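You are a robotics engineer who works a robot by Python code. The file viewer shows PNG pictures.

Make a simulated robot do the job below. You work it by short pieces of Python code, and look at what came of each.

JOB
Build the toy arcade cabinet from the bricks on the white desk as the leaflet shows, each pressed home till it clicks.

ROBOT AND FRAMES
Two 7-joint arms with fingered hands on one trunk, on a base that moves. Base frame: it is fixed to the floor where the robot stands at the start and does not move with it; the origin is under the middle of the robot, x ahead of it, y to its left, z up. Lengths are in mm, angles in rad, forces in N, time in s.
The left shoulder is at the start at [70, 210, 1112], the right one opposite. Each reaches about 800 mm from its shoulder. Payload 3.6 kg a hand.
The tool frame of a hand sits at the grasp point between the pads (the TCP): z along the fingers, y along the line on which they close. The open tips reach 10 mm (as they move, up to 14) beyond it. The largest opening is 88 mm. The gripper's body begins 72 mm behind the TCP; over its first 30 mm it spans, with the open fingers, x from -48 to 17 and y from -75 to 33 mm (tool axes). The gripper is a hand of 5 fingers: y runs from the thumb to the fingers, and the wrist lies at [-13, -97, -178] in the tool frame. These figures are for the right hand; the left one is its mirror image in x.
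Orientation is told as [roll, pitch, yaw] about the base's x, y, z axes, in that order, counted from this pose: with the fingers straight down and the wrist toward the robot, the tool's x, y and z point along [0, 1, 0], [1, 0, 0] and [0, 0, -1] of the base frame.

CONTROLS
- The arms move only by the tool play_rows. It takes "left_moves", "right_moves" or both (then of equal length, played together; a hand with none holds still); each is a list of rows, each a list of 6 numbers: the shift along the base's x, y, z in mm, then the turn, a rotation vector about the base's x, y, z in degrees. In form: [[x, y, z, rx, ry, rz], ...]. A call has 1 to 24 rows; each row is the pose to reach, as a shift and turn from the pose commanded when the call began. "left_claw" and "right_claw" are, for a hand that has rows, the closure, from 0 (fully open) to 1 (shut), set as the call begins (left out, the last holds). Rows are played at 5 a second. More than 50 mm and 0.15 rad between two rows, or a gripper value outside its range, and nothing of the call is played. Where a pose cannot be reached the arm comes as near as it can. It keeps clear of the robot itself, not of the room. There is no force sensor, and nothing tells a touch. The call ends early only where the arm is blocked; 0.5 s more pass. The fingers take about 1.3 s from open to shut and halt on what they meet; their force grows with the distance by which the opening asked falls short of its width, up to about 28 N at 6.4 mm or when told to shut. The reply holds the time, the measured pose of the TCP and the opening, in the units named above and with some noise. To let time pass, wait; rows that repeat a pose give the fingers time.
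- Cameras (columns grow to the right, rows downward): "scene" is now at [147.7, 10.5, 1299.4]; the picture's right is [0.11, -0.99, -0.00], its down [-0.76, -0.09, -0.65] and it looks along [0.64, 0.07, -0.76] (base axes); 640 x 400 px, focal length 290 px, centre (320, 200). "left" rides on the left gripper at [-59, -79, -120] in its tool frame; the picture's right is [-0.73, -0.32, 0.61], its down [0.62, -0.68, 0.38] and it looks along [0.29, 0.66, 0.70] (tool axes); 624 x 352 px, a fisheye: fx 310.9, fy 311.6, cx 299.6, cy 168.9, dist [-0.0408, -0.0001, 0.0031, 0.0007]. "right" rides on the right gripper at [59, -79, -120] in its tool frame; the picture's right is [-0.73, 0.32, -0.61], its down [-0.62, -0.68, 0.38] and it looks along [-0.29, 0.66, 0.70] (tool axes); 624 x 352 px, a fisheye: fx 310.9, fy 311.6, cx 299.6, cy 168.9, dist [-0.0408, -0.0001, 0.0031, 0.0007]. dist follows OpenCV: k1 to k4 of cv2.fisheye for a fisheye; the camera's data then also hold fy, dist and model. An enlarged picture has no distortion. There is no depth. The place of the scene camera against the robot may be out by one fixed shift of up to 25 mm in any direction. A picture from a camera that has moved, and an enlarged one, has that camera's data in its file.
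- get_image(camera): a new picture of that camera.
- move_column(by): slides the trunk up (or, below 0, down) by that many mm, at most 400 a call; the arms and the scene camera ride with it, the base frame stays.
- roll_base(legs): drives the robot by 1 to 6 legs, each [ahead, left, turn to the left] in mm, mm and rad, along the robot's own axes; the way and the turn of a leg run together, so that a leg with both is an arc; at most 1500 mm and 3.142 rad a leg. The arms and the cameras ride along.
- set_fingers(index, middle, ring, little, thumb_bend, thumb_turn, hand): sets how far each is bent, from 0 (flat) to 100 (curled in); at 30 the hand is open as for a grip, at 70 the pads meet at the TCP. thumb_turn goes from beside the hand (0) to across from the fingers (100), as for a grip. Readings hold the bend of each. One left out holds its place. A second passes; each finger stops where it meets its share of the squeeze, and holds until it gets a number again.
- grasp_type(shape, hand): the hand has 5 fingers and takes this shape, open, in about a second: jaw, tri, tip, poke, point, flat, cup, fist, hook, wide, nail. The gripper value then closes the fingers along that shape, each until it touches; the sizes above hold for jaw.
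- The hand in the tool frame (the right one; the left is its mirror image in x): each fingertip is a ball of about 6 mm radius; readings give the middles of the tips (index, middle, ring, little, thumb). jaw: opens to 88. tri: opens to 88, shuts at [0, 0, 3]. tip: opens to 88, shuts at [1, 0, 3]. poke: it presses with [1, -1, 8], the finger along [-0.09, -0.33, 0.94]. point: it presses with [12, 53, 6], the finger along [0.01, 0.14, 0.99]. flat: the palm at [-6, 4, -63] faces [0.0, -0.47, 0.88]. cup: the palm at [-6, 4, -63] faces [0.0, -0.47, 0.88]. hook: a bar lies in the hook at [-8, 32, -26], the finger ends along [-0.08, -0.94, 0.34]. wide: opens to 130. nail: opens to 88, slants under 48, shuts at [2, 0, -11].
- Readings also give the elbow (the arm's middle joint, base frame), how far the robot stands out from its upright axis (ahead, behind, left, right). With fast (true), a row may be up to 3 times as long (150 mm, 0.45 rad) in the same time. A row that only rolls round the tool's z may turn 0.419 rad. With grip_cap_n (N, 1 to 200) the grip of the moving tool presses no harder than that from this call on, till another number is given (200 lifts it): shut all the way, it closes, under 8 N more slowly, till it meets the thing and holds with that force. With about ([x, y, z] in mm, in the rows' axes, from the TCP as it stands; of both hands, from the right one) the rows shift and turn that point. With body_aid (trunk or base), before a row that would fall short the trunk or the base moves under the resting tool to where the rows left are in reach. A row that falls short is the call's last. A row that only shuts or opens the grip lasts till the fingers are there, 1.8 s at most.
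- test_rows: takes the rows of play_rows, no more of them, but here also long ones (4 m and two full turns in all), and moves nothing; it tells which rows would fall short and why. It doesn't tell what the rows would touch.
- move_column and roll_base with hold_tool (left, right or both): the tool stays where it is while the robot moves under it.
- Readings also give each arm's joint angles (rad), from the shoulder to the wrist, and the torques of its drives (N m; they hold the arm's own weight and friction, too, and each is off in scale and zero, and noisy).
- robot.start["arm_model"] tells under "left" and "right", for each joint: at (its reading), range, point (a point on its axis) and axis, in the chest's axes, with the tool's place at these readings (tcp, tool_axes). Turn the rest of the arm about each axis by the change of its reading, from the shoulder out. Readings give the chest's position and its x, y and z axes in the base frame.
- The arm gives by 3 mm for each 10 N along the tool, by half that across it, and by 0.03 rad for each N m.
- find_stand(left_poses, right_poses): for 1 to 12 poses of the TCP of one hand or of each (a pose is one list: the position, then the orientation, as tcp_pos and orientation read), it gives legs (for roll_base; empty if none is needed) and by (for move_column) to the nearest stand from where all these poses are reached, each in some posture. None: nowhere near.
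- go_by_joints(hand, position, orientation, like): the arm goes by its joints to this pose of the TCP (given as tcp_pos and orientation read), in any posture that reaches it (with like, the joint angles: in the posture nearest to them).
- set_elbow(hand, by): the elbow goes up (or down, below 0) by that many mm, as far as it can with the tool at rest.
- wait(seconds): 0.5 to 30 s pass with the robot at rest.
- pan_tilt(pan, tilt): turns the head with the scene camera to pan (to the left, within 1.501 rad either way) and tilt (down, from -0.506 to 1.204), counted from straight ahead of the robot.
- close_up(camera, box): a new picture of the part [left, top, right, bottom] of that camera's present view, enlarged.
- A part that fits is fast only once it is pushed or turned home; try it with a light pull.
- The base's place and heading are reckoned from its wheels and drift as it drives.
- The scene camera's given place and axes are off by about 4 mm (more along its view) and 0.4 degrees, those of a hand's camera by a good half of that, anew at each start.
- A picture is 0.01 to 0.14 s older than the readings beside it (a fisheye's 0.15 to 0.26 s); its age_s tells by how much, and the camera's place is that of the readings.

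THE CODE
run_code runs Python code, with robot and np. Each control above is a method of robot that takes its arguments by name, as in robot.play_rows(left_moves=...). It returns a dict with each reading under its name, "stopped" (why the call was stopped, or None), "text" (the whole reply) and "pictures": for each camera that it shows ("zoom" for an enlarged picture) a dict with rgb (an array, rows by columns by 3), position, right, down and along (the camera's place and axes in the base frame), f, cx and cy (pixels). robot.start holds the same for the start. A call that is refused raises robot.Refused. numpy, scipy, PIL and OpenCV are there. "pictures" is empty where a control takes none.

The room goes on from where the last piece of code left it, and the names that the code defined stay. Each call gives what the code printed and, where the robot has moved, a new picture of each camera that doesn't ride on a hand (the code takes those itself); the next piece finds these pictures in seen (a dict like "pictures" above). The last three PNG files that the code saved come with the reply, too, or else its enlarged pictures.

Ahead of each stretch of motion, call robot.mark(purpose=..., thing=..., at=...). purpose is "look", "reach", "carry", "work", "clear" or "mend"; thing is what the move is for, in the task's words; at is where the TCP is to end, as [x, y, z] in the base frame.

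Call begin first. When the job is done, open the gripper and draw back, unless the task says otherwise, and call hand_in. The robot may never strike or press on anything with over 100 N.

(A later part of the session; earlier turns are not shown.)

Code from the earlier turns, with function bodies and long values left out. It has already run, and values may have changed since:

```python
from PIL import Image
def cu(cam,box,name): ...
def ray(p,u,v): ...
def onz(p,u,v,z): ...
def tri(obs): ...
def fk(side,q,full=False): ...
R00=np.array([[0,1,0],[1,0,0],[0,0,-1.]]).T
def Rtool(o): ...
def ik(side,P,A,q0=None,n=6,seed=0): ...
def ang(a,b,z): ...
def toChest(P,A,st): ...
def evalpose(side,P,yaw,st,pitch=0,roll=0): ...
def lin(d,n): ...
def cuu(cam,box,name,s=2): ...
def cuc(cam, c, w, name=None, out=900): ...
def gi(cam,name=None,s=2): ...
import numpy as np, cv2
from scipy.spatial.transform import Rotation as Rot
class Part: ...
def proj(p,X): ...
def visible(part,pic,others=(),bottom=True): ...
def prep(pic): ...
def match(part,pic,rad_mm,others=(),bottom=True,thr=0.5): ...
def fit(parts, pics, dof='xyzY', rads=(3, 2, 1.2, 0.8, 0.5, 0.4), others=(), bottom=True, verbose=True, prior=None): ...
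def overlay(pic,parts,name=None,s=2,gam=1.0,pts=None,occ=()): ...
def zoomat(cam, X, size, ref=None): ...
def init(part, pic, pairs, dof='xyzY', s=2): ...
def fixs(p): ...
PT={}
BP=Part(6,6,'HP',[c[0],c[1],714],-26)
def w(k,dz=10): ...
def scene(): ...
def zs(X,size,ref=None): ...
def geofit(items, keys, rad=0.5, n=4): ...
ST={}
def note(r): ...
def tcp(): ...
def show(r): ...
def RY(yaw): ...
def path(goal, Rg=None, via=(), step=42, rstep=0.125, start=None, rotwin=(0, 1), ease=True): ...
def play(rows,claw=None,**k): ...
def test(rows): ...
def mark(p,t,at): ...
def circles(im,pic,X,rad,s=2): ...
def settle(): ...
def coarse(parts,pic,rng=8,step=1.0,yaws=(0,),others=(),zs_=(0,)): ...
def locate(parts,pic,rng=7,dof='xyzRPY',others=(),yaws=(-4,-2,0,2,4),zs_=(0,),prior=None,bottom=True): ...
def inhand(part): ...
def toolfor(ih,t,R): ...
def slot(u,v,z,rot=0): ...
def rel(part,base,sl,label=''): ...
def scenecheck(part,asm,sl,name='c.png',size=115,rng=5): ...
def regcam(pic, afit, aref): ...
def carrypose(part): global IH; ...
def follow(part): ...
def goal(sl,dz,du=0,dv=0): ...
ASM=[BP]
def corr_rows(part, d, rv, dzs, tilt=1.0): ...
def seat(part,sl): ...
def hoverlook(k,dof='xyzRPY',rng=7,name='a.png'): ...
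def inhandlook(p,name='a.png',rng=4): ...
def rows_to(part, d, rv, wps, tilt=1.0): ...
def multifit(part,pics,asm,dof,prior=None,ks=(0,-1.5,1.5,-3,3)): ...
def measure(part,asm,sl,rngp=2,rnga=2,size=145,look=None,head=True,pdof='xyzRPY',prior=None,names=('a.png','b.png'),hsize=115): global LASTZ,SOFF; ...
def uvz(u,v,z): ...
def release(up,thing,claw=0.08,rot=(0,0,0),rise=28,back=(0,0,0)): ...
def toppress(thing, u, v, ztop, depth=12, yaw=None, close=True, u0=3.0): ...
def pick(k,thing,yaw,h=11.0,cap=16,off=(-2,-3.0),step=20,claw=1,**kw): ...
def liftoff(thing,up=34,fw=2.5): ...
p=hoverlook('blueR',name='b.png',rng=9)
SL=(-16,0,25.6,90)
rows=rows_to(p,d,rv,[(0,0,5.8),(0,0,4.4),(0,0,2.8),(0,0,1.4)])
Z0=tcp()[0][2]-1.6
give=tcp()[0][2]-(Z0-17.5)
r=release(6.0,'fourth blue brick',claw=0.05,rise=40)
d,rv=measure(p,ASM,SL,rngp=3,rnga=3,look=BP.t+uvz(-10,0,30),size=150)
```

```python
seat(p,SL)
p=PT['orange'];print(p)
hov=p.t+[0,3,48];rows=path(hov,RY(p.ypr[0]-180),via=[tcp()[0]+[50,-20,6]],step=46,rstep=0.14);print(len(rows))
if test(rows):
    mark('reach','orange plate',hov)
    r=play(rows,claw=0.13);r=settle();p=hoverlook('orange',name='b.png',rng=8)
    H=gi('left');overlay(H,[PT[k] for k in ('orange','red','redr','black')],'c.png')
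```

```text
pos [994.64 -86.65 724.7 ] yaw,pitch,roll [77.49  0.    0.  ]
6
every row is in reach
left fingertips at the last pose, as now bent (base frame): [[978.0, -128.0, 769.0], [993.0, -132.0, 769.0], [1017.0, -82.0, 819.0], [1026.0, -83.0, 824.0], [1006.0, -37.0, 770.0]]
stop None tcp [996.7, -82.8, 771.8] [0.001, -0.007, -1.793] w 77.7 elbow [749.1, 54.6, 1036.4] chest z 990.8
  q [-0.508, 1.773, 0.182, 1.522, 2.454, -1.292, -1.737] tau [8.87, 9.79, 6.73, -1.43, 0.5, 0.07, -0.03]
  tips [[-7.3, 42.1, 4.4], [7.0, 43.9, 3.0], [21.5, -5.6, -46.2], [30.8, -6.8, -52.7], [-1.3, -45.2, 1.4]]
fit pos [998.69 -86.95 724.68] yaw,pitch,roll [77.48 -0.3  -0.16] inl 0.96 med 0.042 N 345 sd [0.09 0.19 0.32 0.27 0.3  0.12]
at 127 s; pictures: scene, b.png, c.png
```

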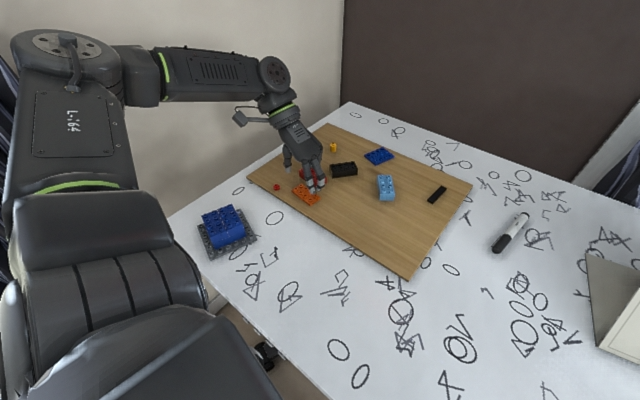

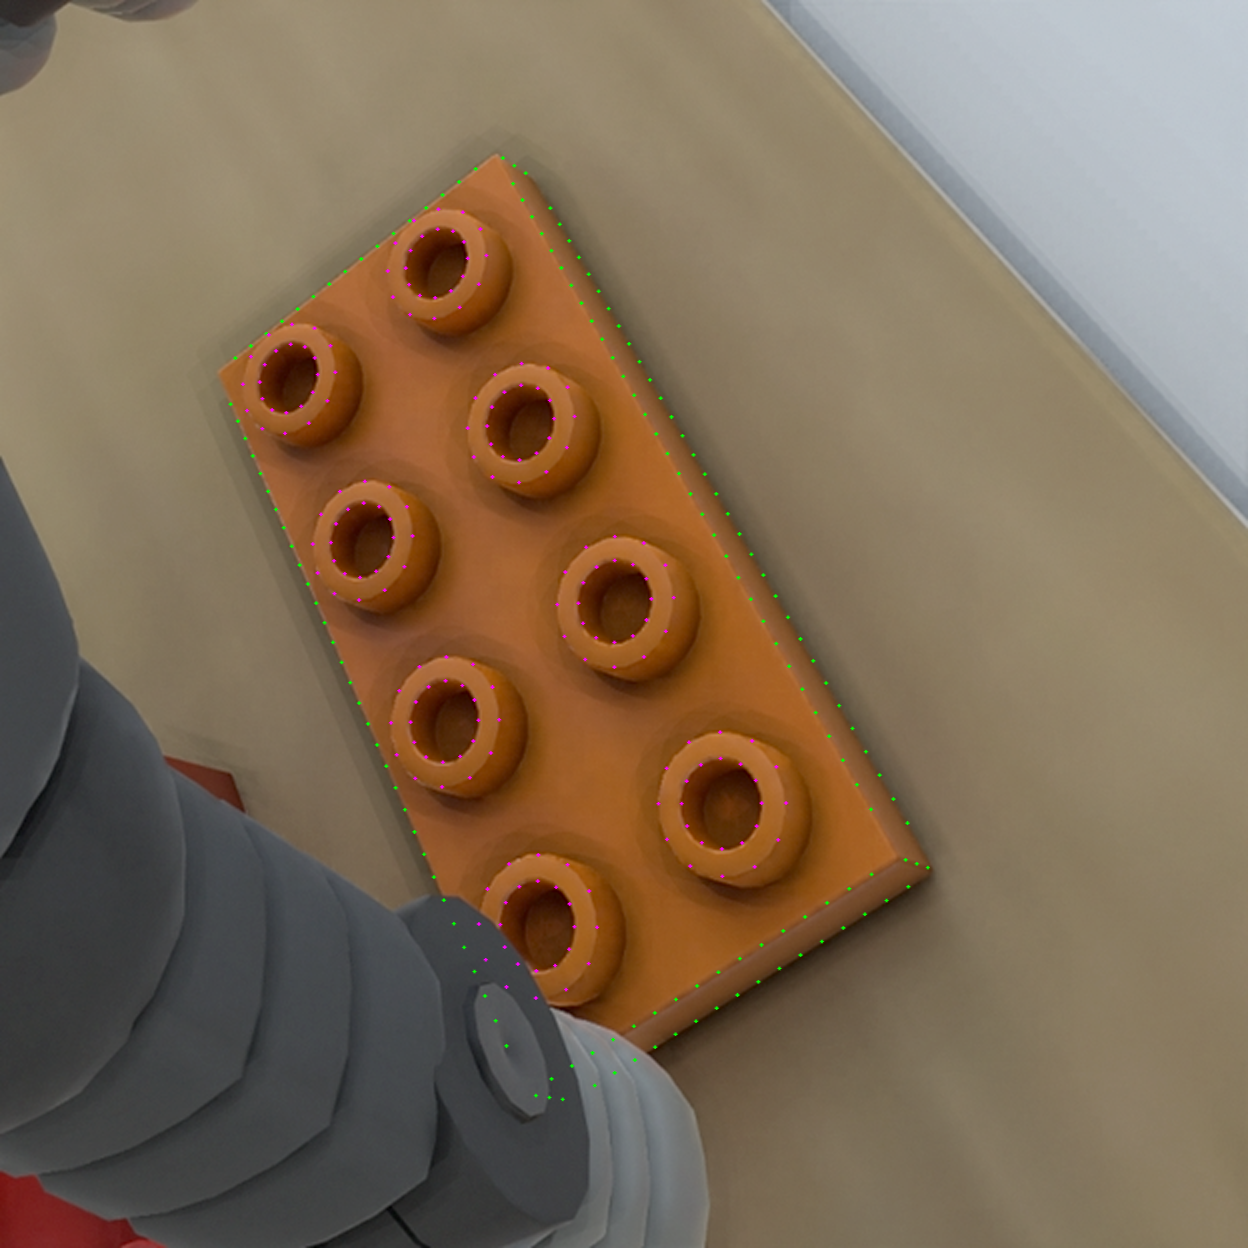

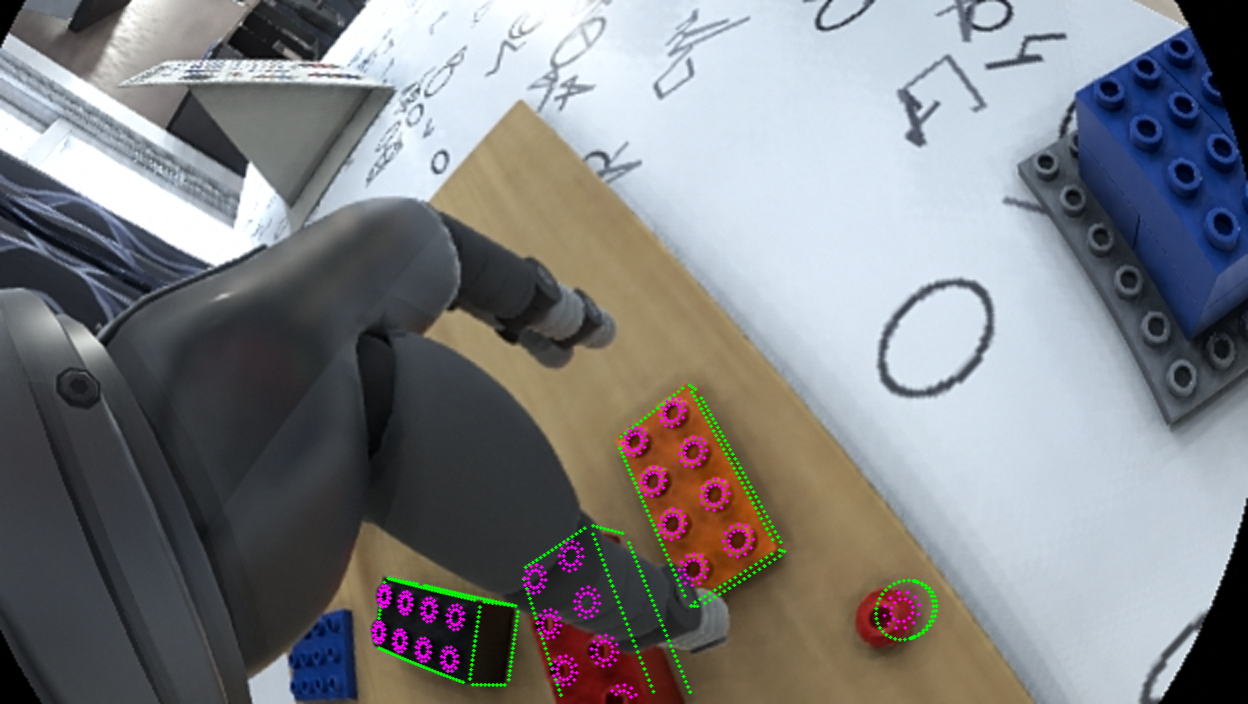

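```python
A=RY(p.ypr[0]-180);g=p.t-A@np.array([-1.5,-3.9,0]);g[2]=727.0
mark('reach','orange plate',g)
tau0=np.array(ST['left_joint torques'])
rows=path(g,A,via=[[g[0],g[1],748],[g[0],g[1],734]],step=16,rotwin=(0,0.5))
r=play(rows);r=settle();show(r);print('give',tcp()[0]-g,(np.array(ST['left_joint torques'])-tau0).round(1))
inhandlook(p)
zc=zs(p.t+[0,0,10],90);overlay(zc,[],'b.png',gam=0.7)
```

```text
stop None tcp [1000.8, -89.4, 729.4] [-0.001, 0.004, -1.793] w 77.0 elbow [774.3, 40.6, 1037.8] chest z 991.0
  q [-0.768, 1.84, 0.271, 1.482, 2.546, -1.168, -1.85] tau [6.61, 7.11, 5.57, -1.62, 0.13, 0.14, -0.01]
  tips [[-7.1, 42.5, 4.9], [7.0, 43.9, 3.0], [21.5, -5.6, -46.2], [30.8, -6.8, -52.7], [-1.3, -45.2, 1.4]]
stop None tcp [1000.9, -89.6, 729.6] [-0.001, 0.002, -1.793] w 75.5 elbow [774.3, 40.6, 1037.8] chest z 991.0
  q [-0.768, 1.838, 0.271, 1.482, 2.548, -1.168, -1.852] tau [7.56, 7.01, 5.69, -1.54, 0.06, 0.04, 0.0]
  tips [[-8.2, 45.1, 2.8], [7.0, 43.9, 3.0], [21.5, -5.6, -46.2], [30.8, -6.8, -52.7], [-1.3, -45.2, 1.4]]
give [1.5954457  1.48524832 2.6       ] [-1.1 -3.2 -1.  -0.1 -0.5  0.1 -0. ]
fit pos [998.6  -85.36 724.29] yaw,pitch,roll [77.53 -0.16 -0.15] inl 0.90 med 0.040 N 339 sd [0.09 0.22 0.28 0.27 0.29 0.13]
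in tool [-3.2 -3.6  5.3]
at 129 s; pictures: scene, a.png, b.png
```

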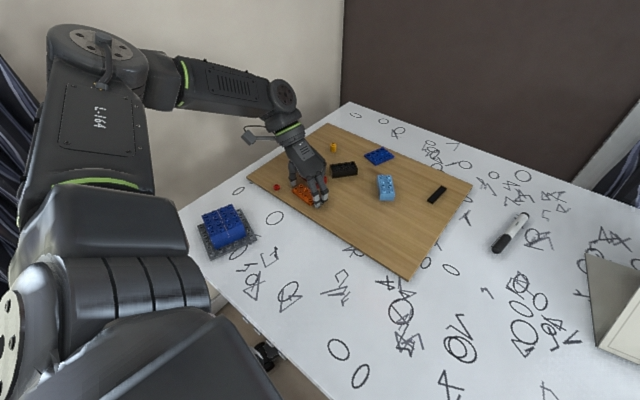

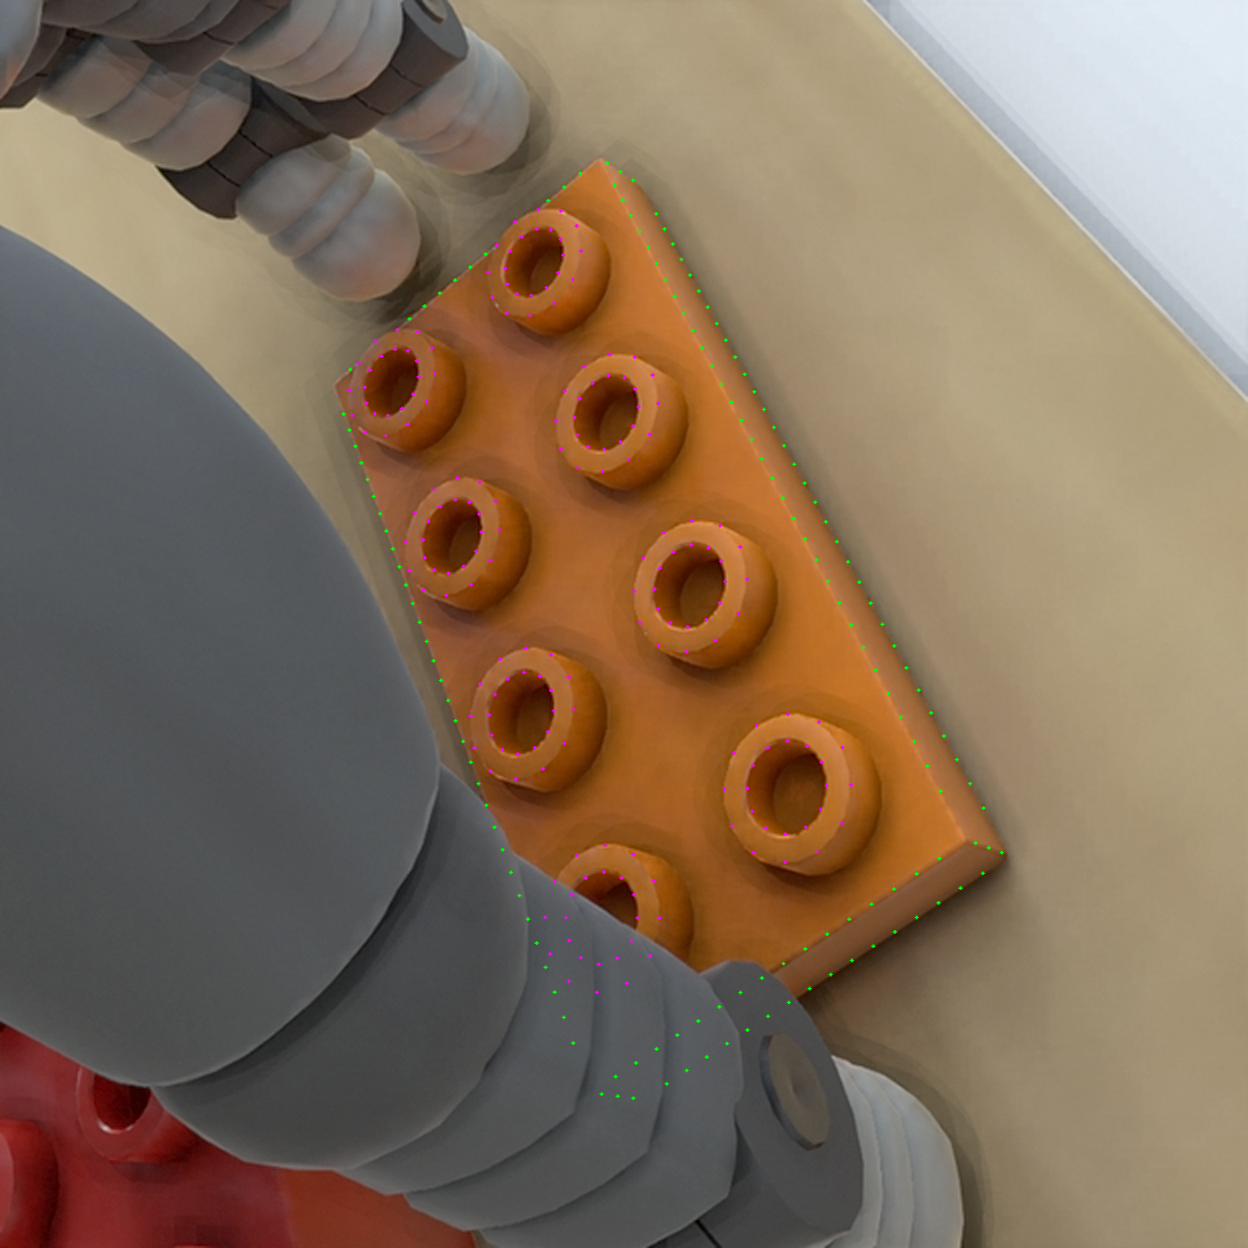

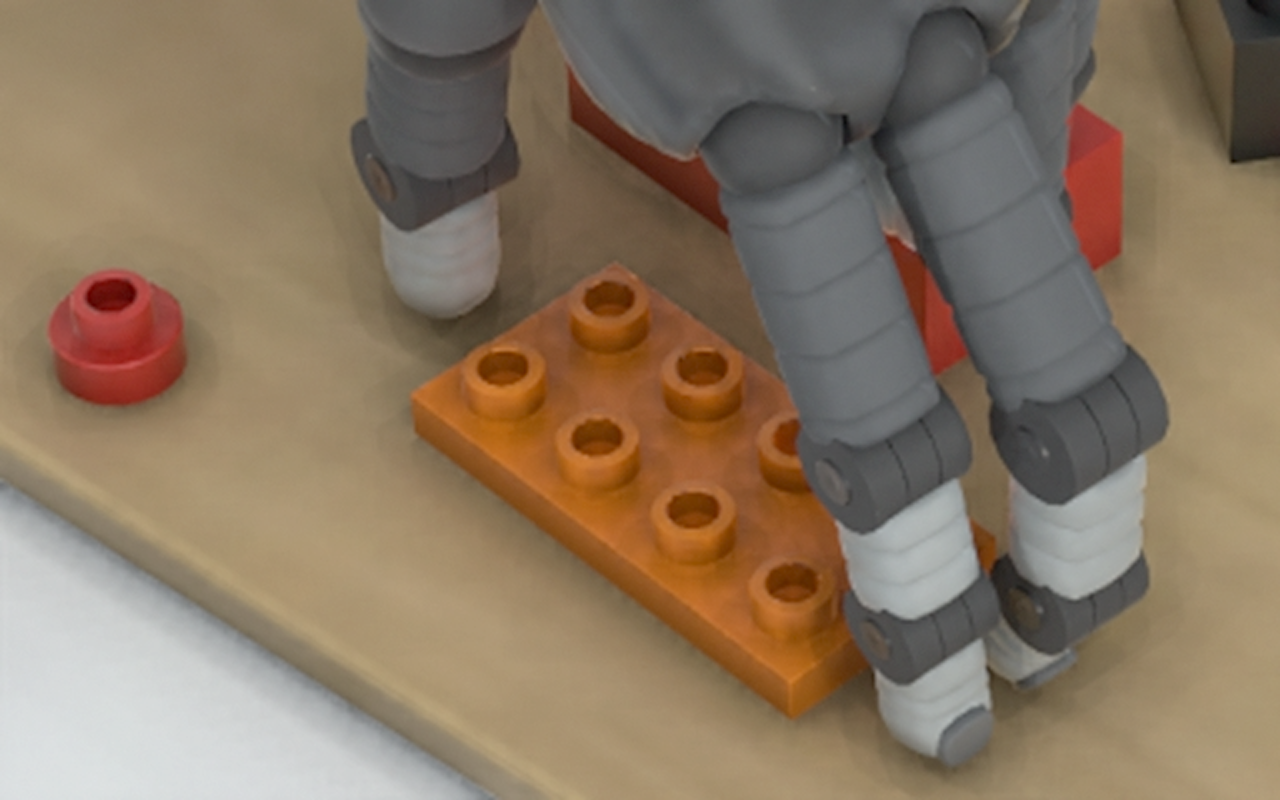

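```python
r=play([[0,0,1.7,0,0,0]],claw=1,grip_cap_n=9);r=settle();show(r)
inhandlook(p)
zc=zs(p.t+[0,0,10],90);overlay(zc,[],'b.png',gam=0.7)
```

```text
stop None tcp [1001.1, -89.0, 729.5] [-0.001, 0.004, -1.793] w 60.7 elbow [774.3, 40.6, 1037.8] chest z 990.9
  q [-0.764, 1.838, 0.269, 1.482, 2.545, -1.169, -1.848] tau [8.3, 8.36, 5.99, -1.37, -0.07, 0.08, 0.04]
  tips [[-8.0, 37.3, 3.6], [6.8, 38.0, 3.4], [21.5, -5.6, -46.2], [30.8, -6.8, -52.7], [-0.6, -36.8, 2.2]]
stop None tcp [1000.8, -88.3, 729.4] [-0.001, 0.005, -1.793] w 60.2 elbow [774.3, 40.6, 1037.8] chest z 991.0
  q [-0.763, 1.838, 0.269, 1.482, 2.543, -1.169, -1.848] tau [7.89, 7.95, 4.91, -1.4, 0.19, 0.13, 0.06]
  tips [[-7.7, 37.0, 4.5], [7.0, 37.1, 2.7], [21.7, -6.3, -47.8], [30.1, -7.5, -53.9], [0.4, -34.5, 3.4]]
fit pos [998.39 -85.59 724.95] yaw,pitch,roll [ 7.701e+01 -1.600e-01 -6.000e-02] inl 0.90 med 0.046 N 340 sd [0.1  0.22 0.29 0.27 0.29 0.13]
in tool [-2.9 -2.1  4.5]
at 131 s; pictures: scene, a.png, b.png
```

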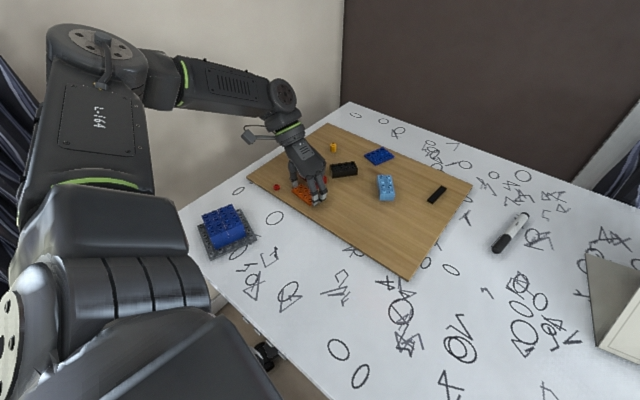

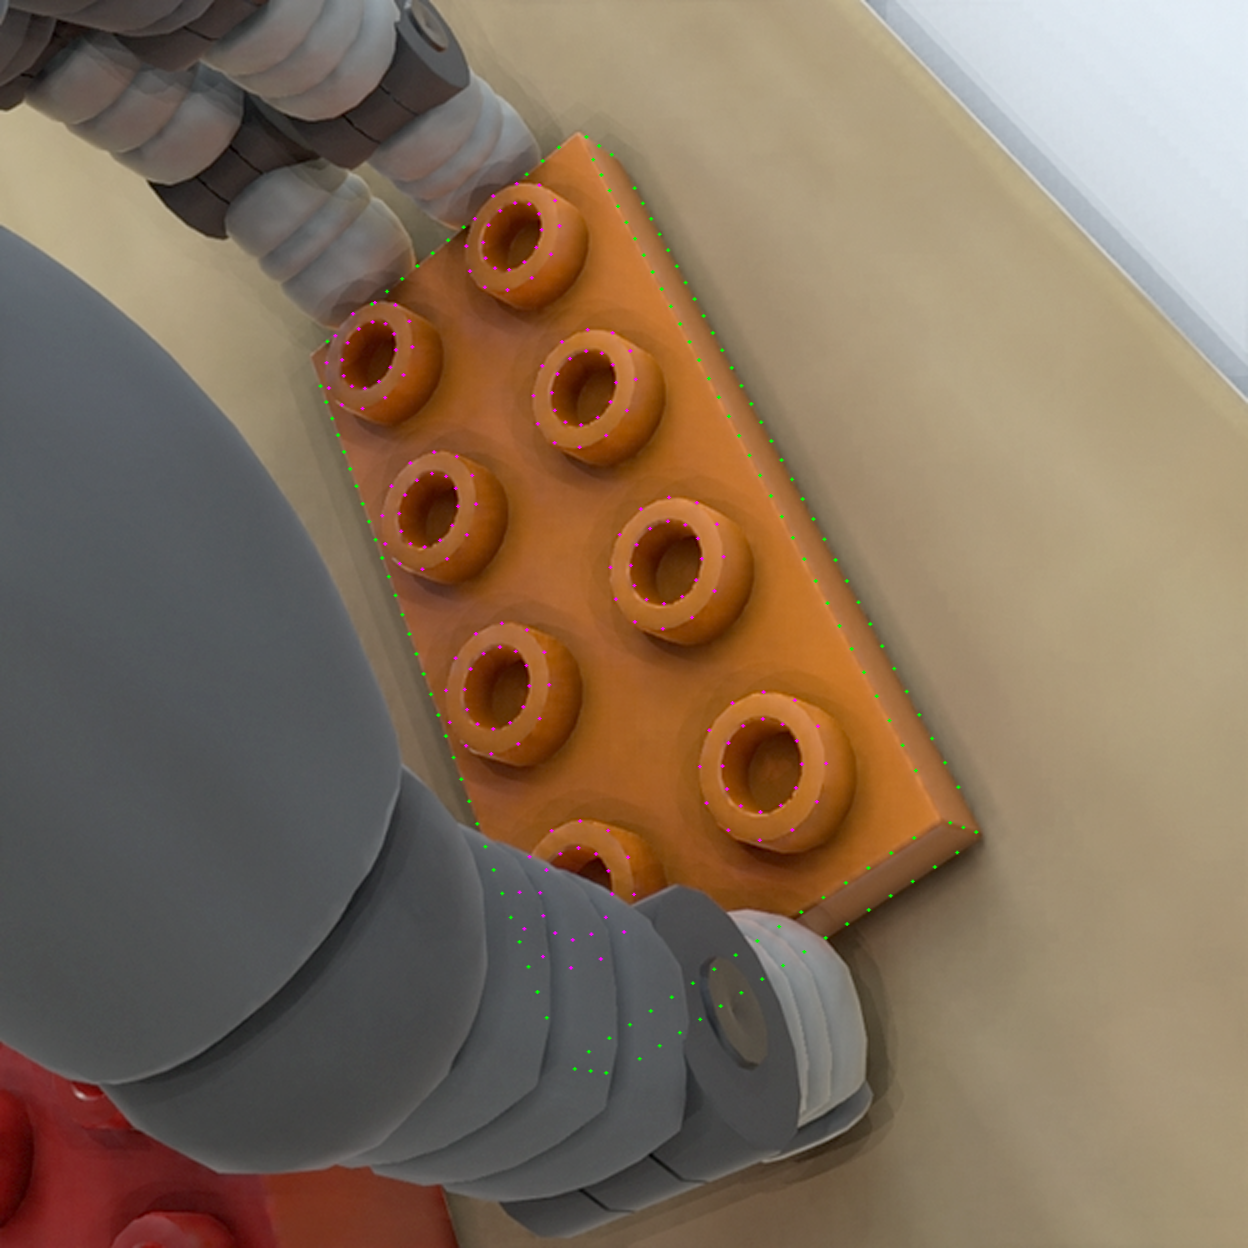

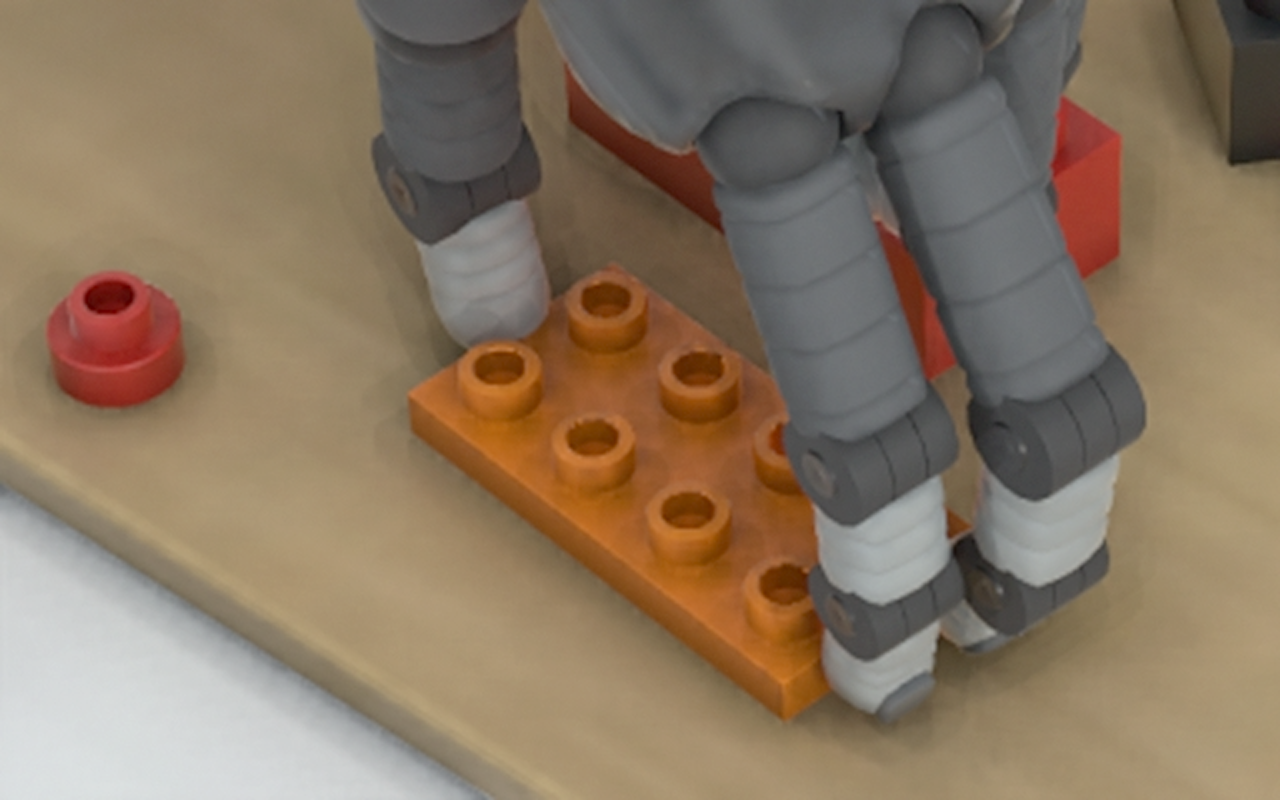

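```python
SL=(0,-16,44.8,180)
mark('carry','orange plate',tcp()[0]+[0,0,22])
r=play([[0,0,6,0,0,0],[0,0,14,0,0,0],[0,0,22,0,0,0]]);follow(p);inhandlook(p)
g,Ag=goal(SL,13);P0=tcp()[0];print(g,Rot.from_matrix(Ag@R00.T).as_euler('xyz',degrees=True))
rows=path(g,Ag,via=[P0+[-15,3,25],g+[70,-25,14]],step=42,rotwin=(0.05,0.85));print(len(rows));test(rows)
```

```text
stop None tcp [1000.8, -89.1, 751.4] [-0.002, 0.007, -1.793] w 28.5 elbow [763.3, 45.6, 1039.2] chest z 990.9
  q [-0.656, 1.815, 0.244, 1.508, 2.496, -1.22, -1.782] tau [8.48, 8.88, 6.59, -1.62, 0.4, -0.07, 0.07]
  tips [[-7.4, 21.3, 3.0], [6.3, 21.7, 3.9], [20.7, -5.7, -47.4], [30.7, -6.7, -51.9], [-0.1, -20.3, 3.5]]
fit pos [1000.96  -91.51  745.38] yaw,pitch,roll [7.73e+01 1.00e-02 1.29e+00] inl 0.44 med 0.146 N 340 sd [0.23 0.5  0.65 0.55 0.66 0.27]
in tool [0.7 2.4 6. ]
[817.8328883  -21.20652711 780.21586778] [  1.08494656   0.31021658 -26.45097693]
16
every row is in reach
left fingertips at the last pose, as now bent (base frame): [[821.0, -32.0, 775.0], [827.0, -19.0, 776.0], [821.0, -1.0, 826.0], [824.0, 8.0, 832.0], [808.0, -17.0, 777.0]]
at 133 s; pictures: scene, a.png
```

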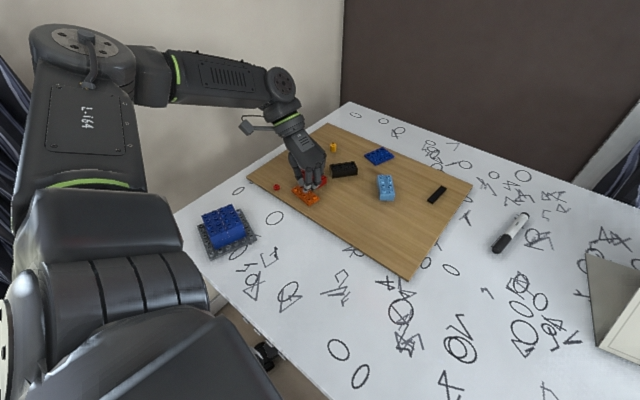

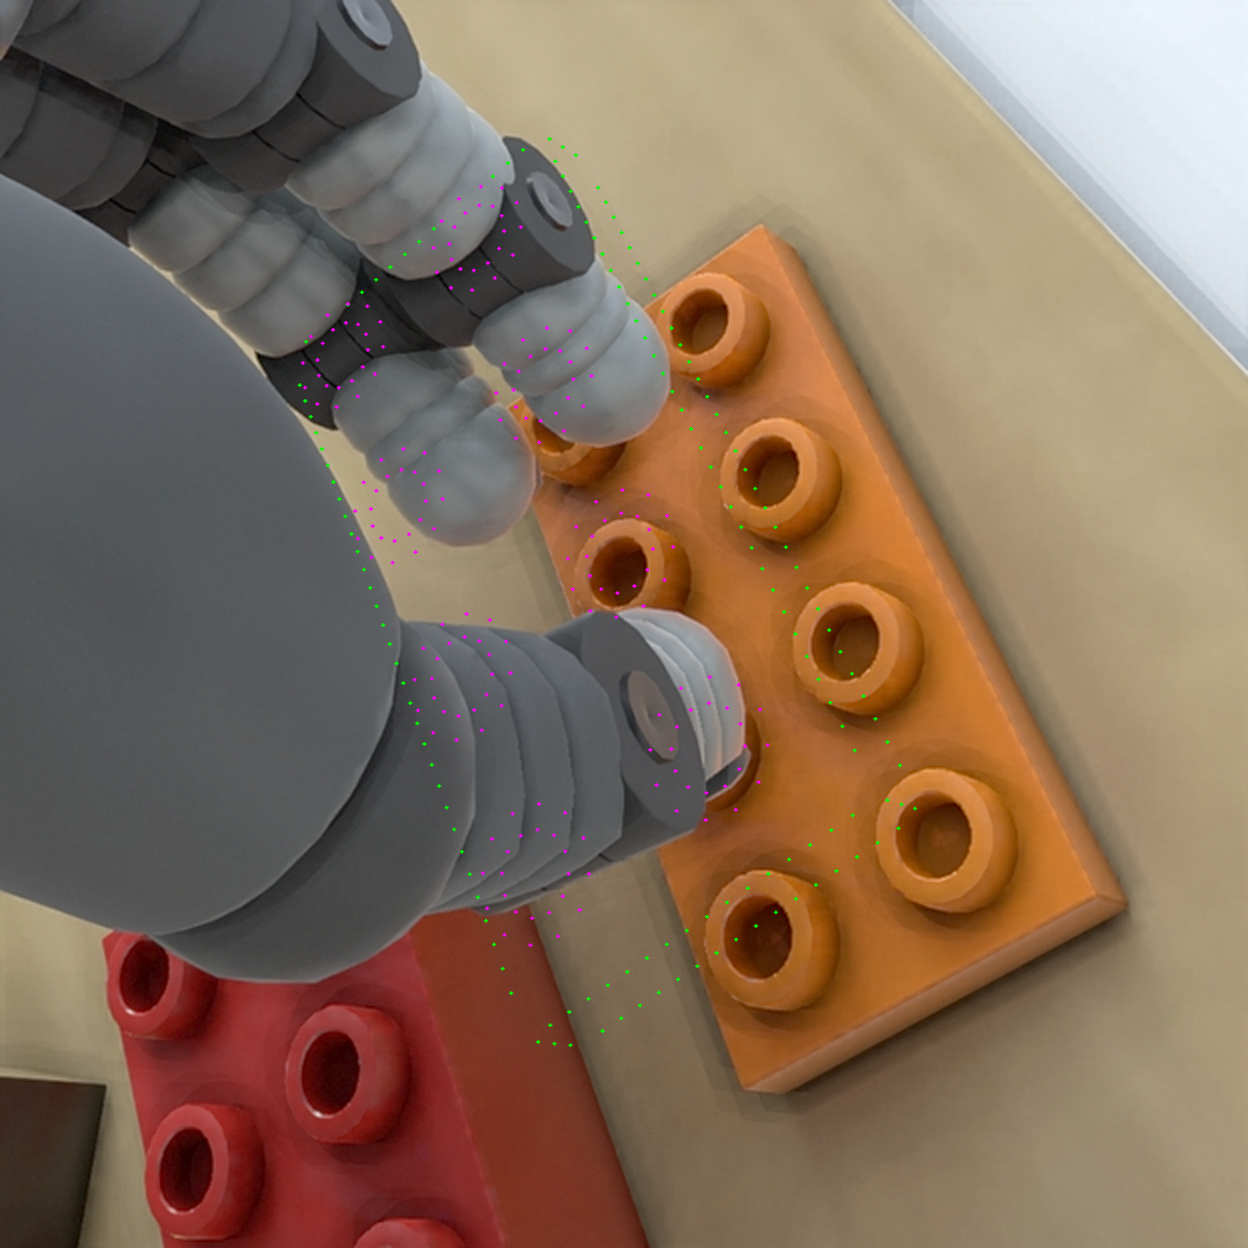

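```python
p.t=np.array([998.4,-85.6,724.5]);p.R=Rot.from_euler('z',77,degrees=True).as_matrix()
z=zoomat('left',p.t+[0,0,3],95);locate(p,z,rng=5)
rd=PT['red'];print(rd,p.R.T@(rd.t+[4,0,0]-p.t))
hov=p.t+p.R@[-8,0,0]+[0,0,42]
mark('mend','orange plate',hov)
r=note(robot.grasp_type(shape='nail',hand='left'));show(r);print(r['left_bend'])
rows=path(hov,RY(p.ypr[0]-90),via=[tcp()[0]+[0,0,12]],step=30,rstep=0.145,rotwin=(0.1,1));print(len(rows));test(rows)
```

```text
fit pos [997.25 -85.71 724.27] yaw,pitch,roll [ 7.407e+01 -7.000e-02 -7.000e-02] inl 0.85 med 0.052 N 345 sd [0.08 0.15 0.24 0.28 0.32 0.14]
pos [1049.14  -69.45  724.7 ] yaw,pitch,roll [76.75  0.    0.  ] [ 30.96542695 -49.28218507   0.33359703]
stop None tcp [1000.4, -89.0, 751.4] [-0.002, 0.007, -1.793] w 78.2 elbow [765.3, 47.3, 1040.0] chest z 990.9
  q [-0.654, 1.813, 0.243, 1.508, 2.494, -1.22, -1.782] tau [8.37, 9.25, 6.87, -1.93, 0.53, -0.03, -0.04]
  tips [[-2.2, 44.5, 2.7], [7.6, -3.5, -38.6], [21.3, -5.8, -45.5], [30.7, -6.7, -51.9], [0.0, -47.7, 1.7]]
[33.0, 93.0, 95.0, 96.0, 36.0, 98.0]
14
every row is in reach
left fingertips at the last pose, as now bent (base frame): [[1042.0, -107.0, 764.0], [993.0, -85.0, 806.0], [994.0, -72.0, 812.0], [996.0, -62.0, 818.0], [946.0, -81.0, 765.0]]
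at 134 s; pictures: scene, 406_zoom.png
```

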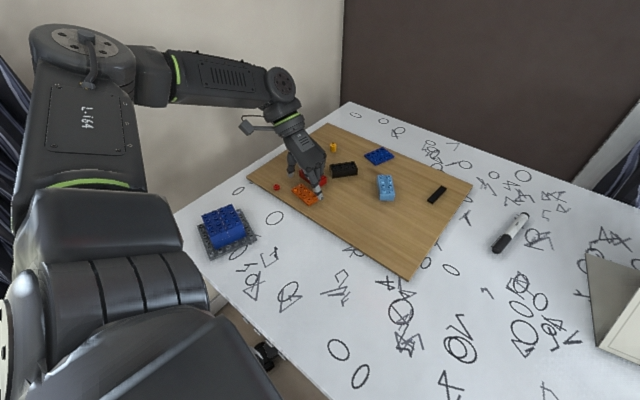

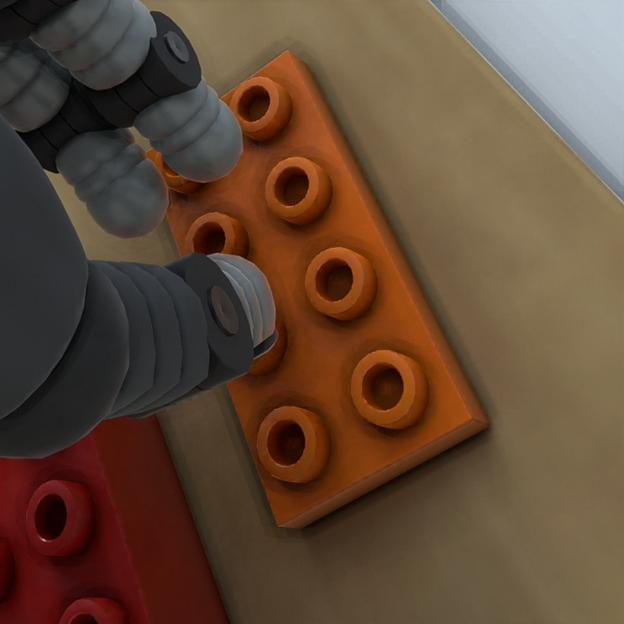

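```python
r=play(rows,claw=0.52);r=settle();show(r)
P,A=tcp();tips=np.array(ST['left_fingertips'])@A.T+P
H=gi('left');z=zoomat('left',p.t+[0,0,20],110,H);locate(p,z,rng=6)
rd.t+=[2,0,0];locate(rd,z,rng=6,dof='xyY')
im=overlay(z,[p,rd],gam=0.7);circles(im,z,tips[[0,4]],6);Image.fromarray(im).save('a.png')
zc=zs(P+[0,0,-5],100);im=overlay(zc,[],gam=0.7);circles(im,zc,tips[[0,4]],6);Image.fromarray(im).save('b.png')
print(p.R.T@(rd.t-p.t))
```

```text
stop None tcp [995.3, -93.8, 765.3] [0.004, -0.002, -0.271] w 42.1 elbow [750.6, -26.2, 1192.2] chest z 990.2
  q [-0.25, 2.386, -0.599, 2.157, 2.525, 0.147, -0.312] tau [6.95, 9.12, 3.87, -2.31, 0.05, 0.59, 0.07]
  tips [[-1.5, 26.3, -11.4], [7.9, -2.4, -40.1], [21.3, -5.8, -45.5], [29.5, -7.3, -52.1], [-1.4, -26.6, -10.8]]
stop None tcp [995.4, -93.6, 765.2] [0.007, -0.001, -0.274] w 42.1 elbow [750.6, -26.2, 1192.2] chest z 990.2
  q [-0.25, 2.384, -0.599, 2.157, 2.525, 0.147, -0.312] tau [7.83, 7.77, 3.91, -2.59, 0.0, 0.52, 0.04]
  tips [[-1.5, 26.3, -11.4], [7.9, -2.4, -40.1], [21.3, -5.8, -45.5], [29.5, -7.3, -52.1], [-1.4, -26.6, -10.8]]
fit pos [995.69 -89.46 723.33] yaw,pitch,roll [ 7.386e+01 -9.000e-02 -3.000e-02] inl 0.85 med 0.044 N 345 sd [0.19 0.08 0.31 0.25 0.33 0.14]
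fit pos [1047.93  -74.51  724.7 ] yaw,pitch,roll [76.63  0.    0.  ] inl 0.41 med 0.104 N 349 sd [0.08 0.05 0.18]
[ 28.88138843 -46.02760361   1.30888015]
at 138 s; pictures: scene, a.png, b.png
```

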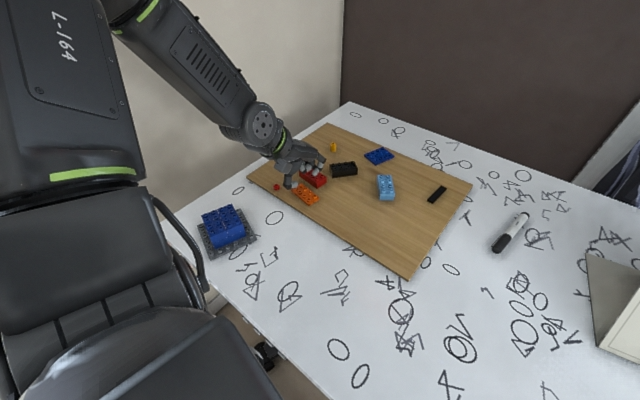

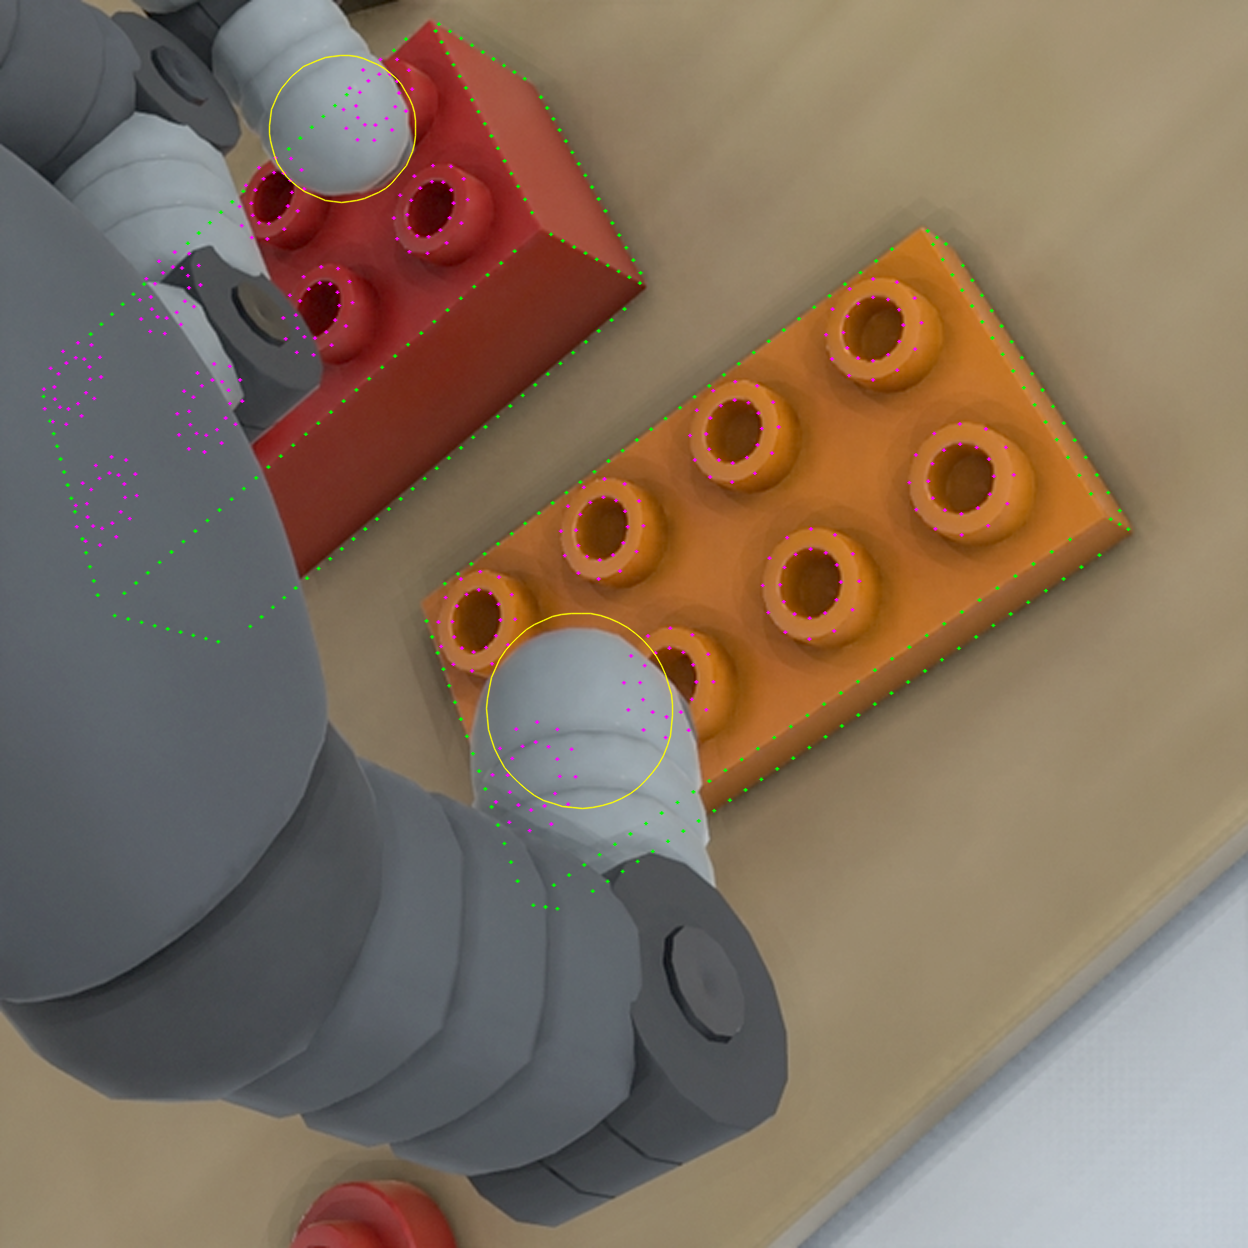

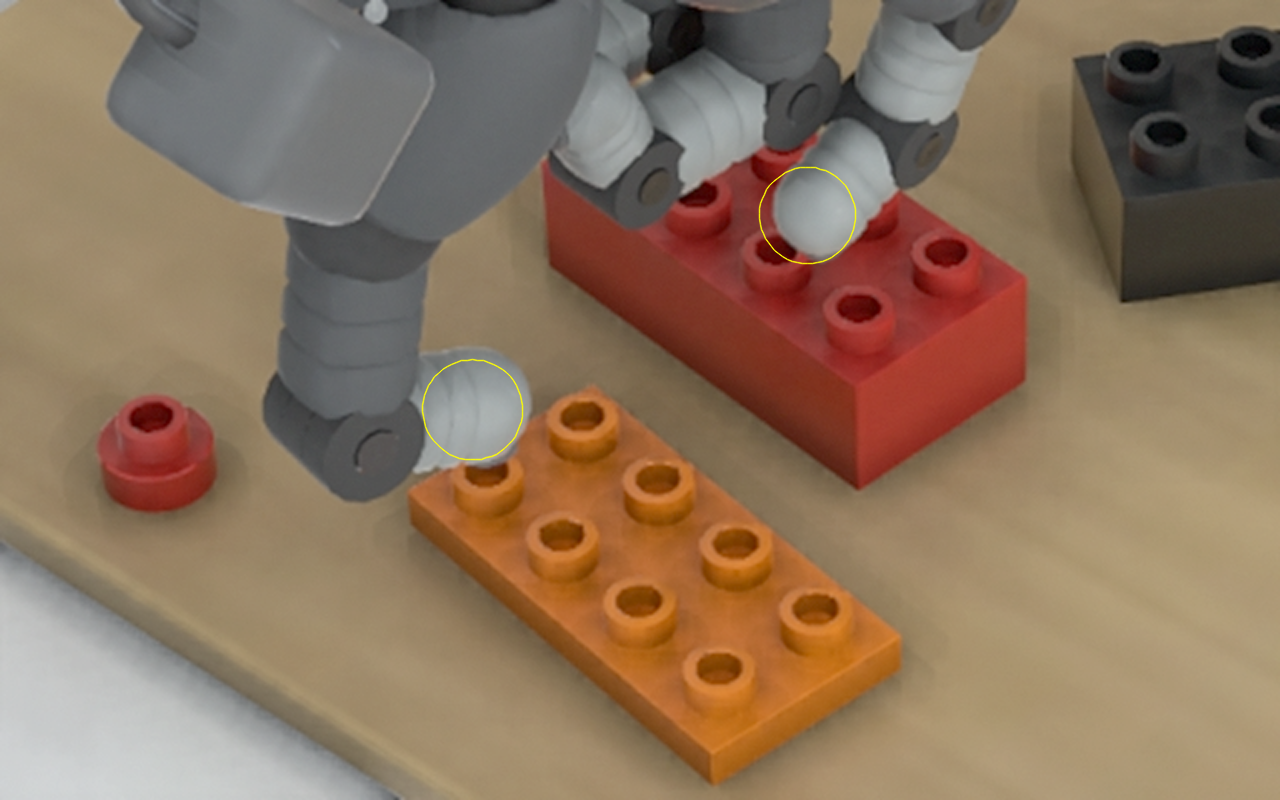

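```python
zc2=dict(zc);pp=p.copy();locate(pp,zc2,rng=6,dof='xyzY');zc2=regcam(zc2,pp,p)
for nm,a_,b_ in [('midDIP',(253,310),(653,187)),('idxDIP',(178,72),(928,147)),('thIP',(705,985),(375,452)),('idxtip',(342,125),(820,208)),('thtip',(585,735),(478,405))]:
    X,e=tri([(z,a_[0]/2,a_[1]/2),(zc2,b_[0]/2,b_[1]/2)]);print(nm,(A.T@(X-P)).round(1),np.round(e,1))
# middle PIP: on the plane of the middle finger's side
o,dd=ray(zc2,803/2,100/2);o=A.T@(o-P);dd=A.T@dd
for x in(-1,1,3): print((o+dd*(x-o[0])/dd[0]).round(1))
```

```text
fit pos [998.36 -91.29 722.11] yaw,pitch,roll [ 7.392e+01 -9.000e-02 -3.000e-02] inl 0.86 med 0.062 N 341 sd [0.63 0.47 0.77 0.11]
midDIP [ -1.7  -1.7 -32.3] [0.3 0.3]
idxDIP [20.2 61.6  6.6] [3.3 3.3]
thIP [ -8.3 -49.  -22.7] [0.2 0.2]
idxtip [ -3.7  22.7 -15.7] [0.3 0.3]
thtip [ -3.7 -30.8 -15.8] [0.2 0.2]
[ -1.   22.5 -31.7]
[  1.   24.2 -29.6]
[  3.   25.9 -27.4]
at 138 s; pictures: none, as the robot has not moved
```

```python
BIAS=np.array([-2.2,-3.9,-4.6])
def tipmid(): t=np.array(ST['left_fingertips']);return (t[0]+t[4])/2+BIAS
A=RY(p.ypr[0]-90);c=p.t+p.R@[-20,1.5,0];tm=tipmid();print(tm)
g=c-A@[tm[0],tm[1],0];g[2]=p.t[2]+6.5+tm[2]-1.0;print(g)
mark('reach','orange plate',g)
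tau0=np.array(ST['left_joint torques'])
rows=path(g,A,via=[[g[0],g[1],745],[g[0],g[1],722]],step=15,rotwin=(0,0.5))
if test(rows):
    r=play(rows);r=settle();show(r);print('give',tcp()[0]-g,(np.array(ST['left_joint torques'])-tau0).round(1))
    inhandlook(p)
    zc=zs(p.t+[0,0,10],90);overlay(zc,[],'b.png',gam=0.7)
```

```text
[ -3.65  -4.05 -15.7 ]
[ 993.5928376  -105.87288694  713.12504617]
every row is in reach
left fingertips at the last pose, as now bent (base frame): [[1018.0, -115.0, 725.0], [992.0, -98.0, 754.0], [993.0, -84.0, 759.0], [994.0, -75.0, 765.0], [967.0, -100.0, 725.0]]
stop None tcp [993.8, -106.6, 714.2] [-0.002, 0.0, -0.281] w 42.1 elbow [788.5, -28.2, 1162.5] chest z 990.3
  q [-0.478, 2.339, -0.506, 2.135, 2.536, 0.302, -0.326] tau [7.56, 7.26, 3.25, -1.38, -0.03, 0.15, -0.01]
  tips [[-1.5, 26.3, -11.4], [7.9, -2.4, -40.1], [21.3, -5.8, -45.5], [29.5, -7.3, -52.1], [-0.5, -26.6, -10.8]]
stop None tcp [994.0, -106.8, 714.4] [-0.002, -0.002, -0.281] w 42.1 elbow [791.2, -24.9, 1161.2] chest z 990.2
  q [-0.478, 2.337, -0.506, 2.135, 2.536, 0.302, -0.326] tau [7.33, 6.5, 2.7, -1.31, -0.08, 0.1, 0.0]
  tips [[-0.6, 26.4, -10.8], [7.9, -2.4, -40.1], [21.3, -5.8, -45.5], [29.5, -7.3, -52.1], [0.0, -28.0, -11.9]]
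give [ 0.4071624  -0.92711306  1.27495383] [-0.5 -1.3 -1.2  1.3 -0.1 -0.4 -0. ]
fit pos [997.59 -91.   724.51] yaw,pitch,roll [73.72  0.14 -0.19] inl 0.48 med 0.059 N 330 sd [0.39 0.12 0.49 0.56 0.42 0.31]
in tool [ 16.2  -0.9 -10.1]
at 140 s; pictures: scene, a.png, b.png
```

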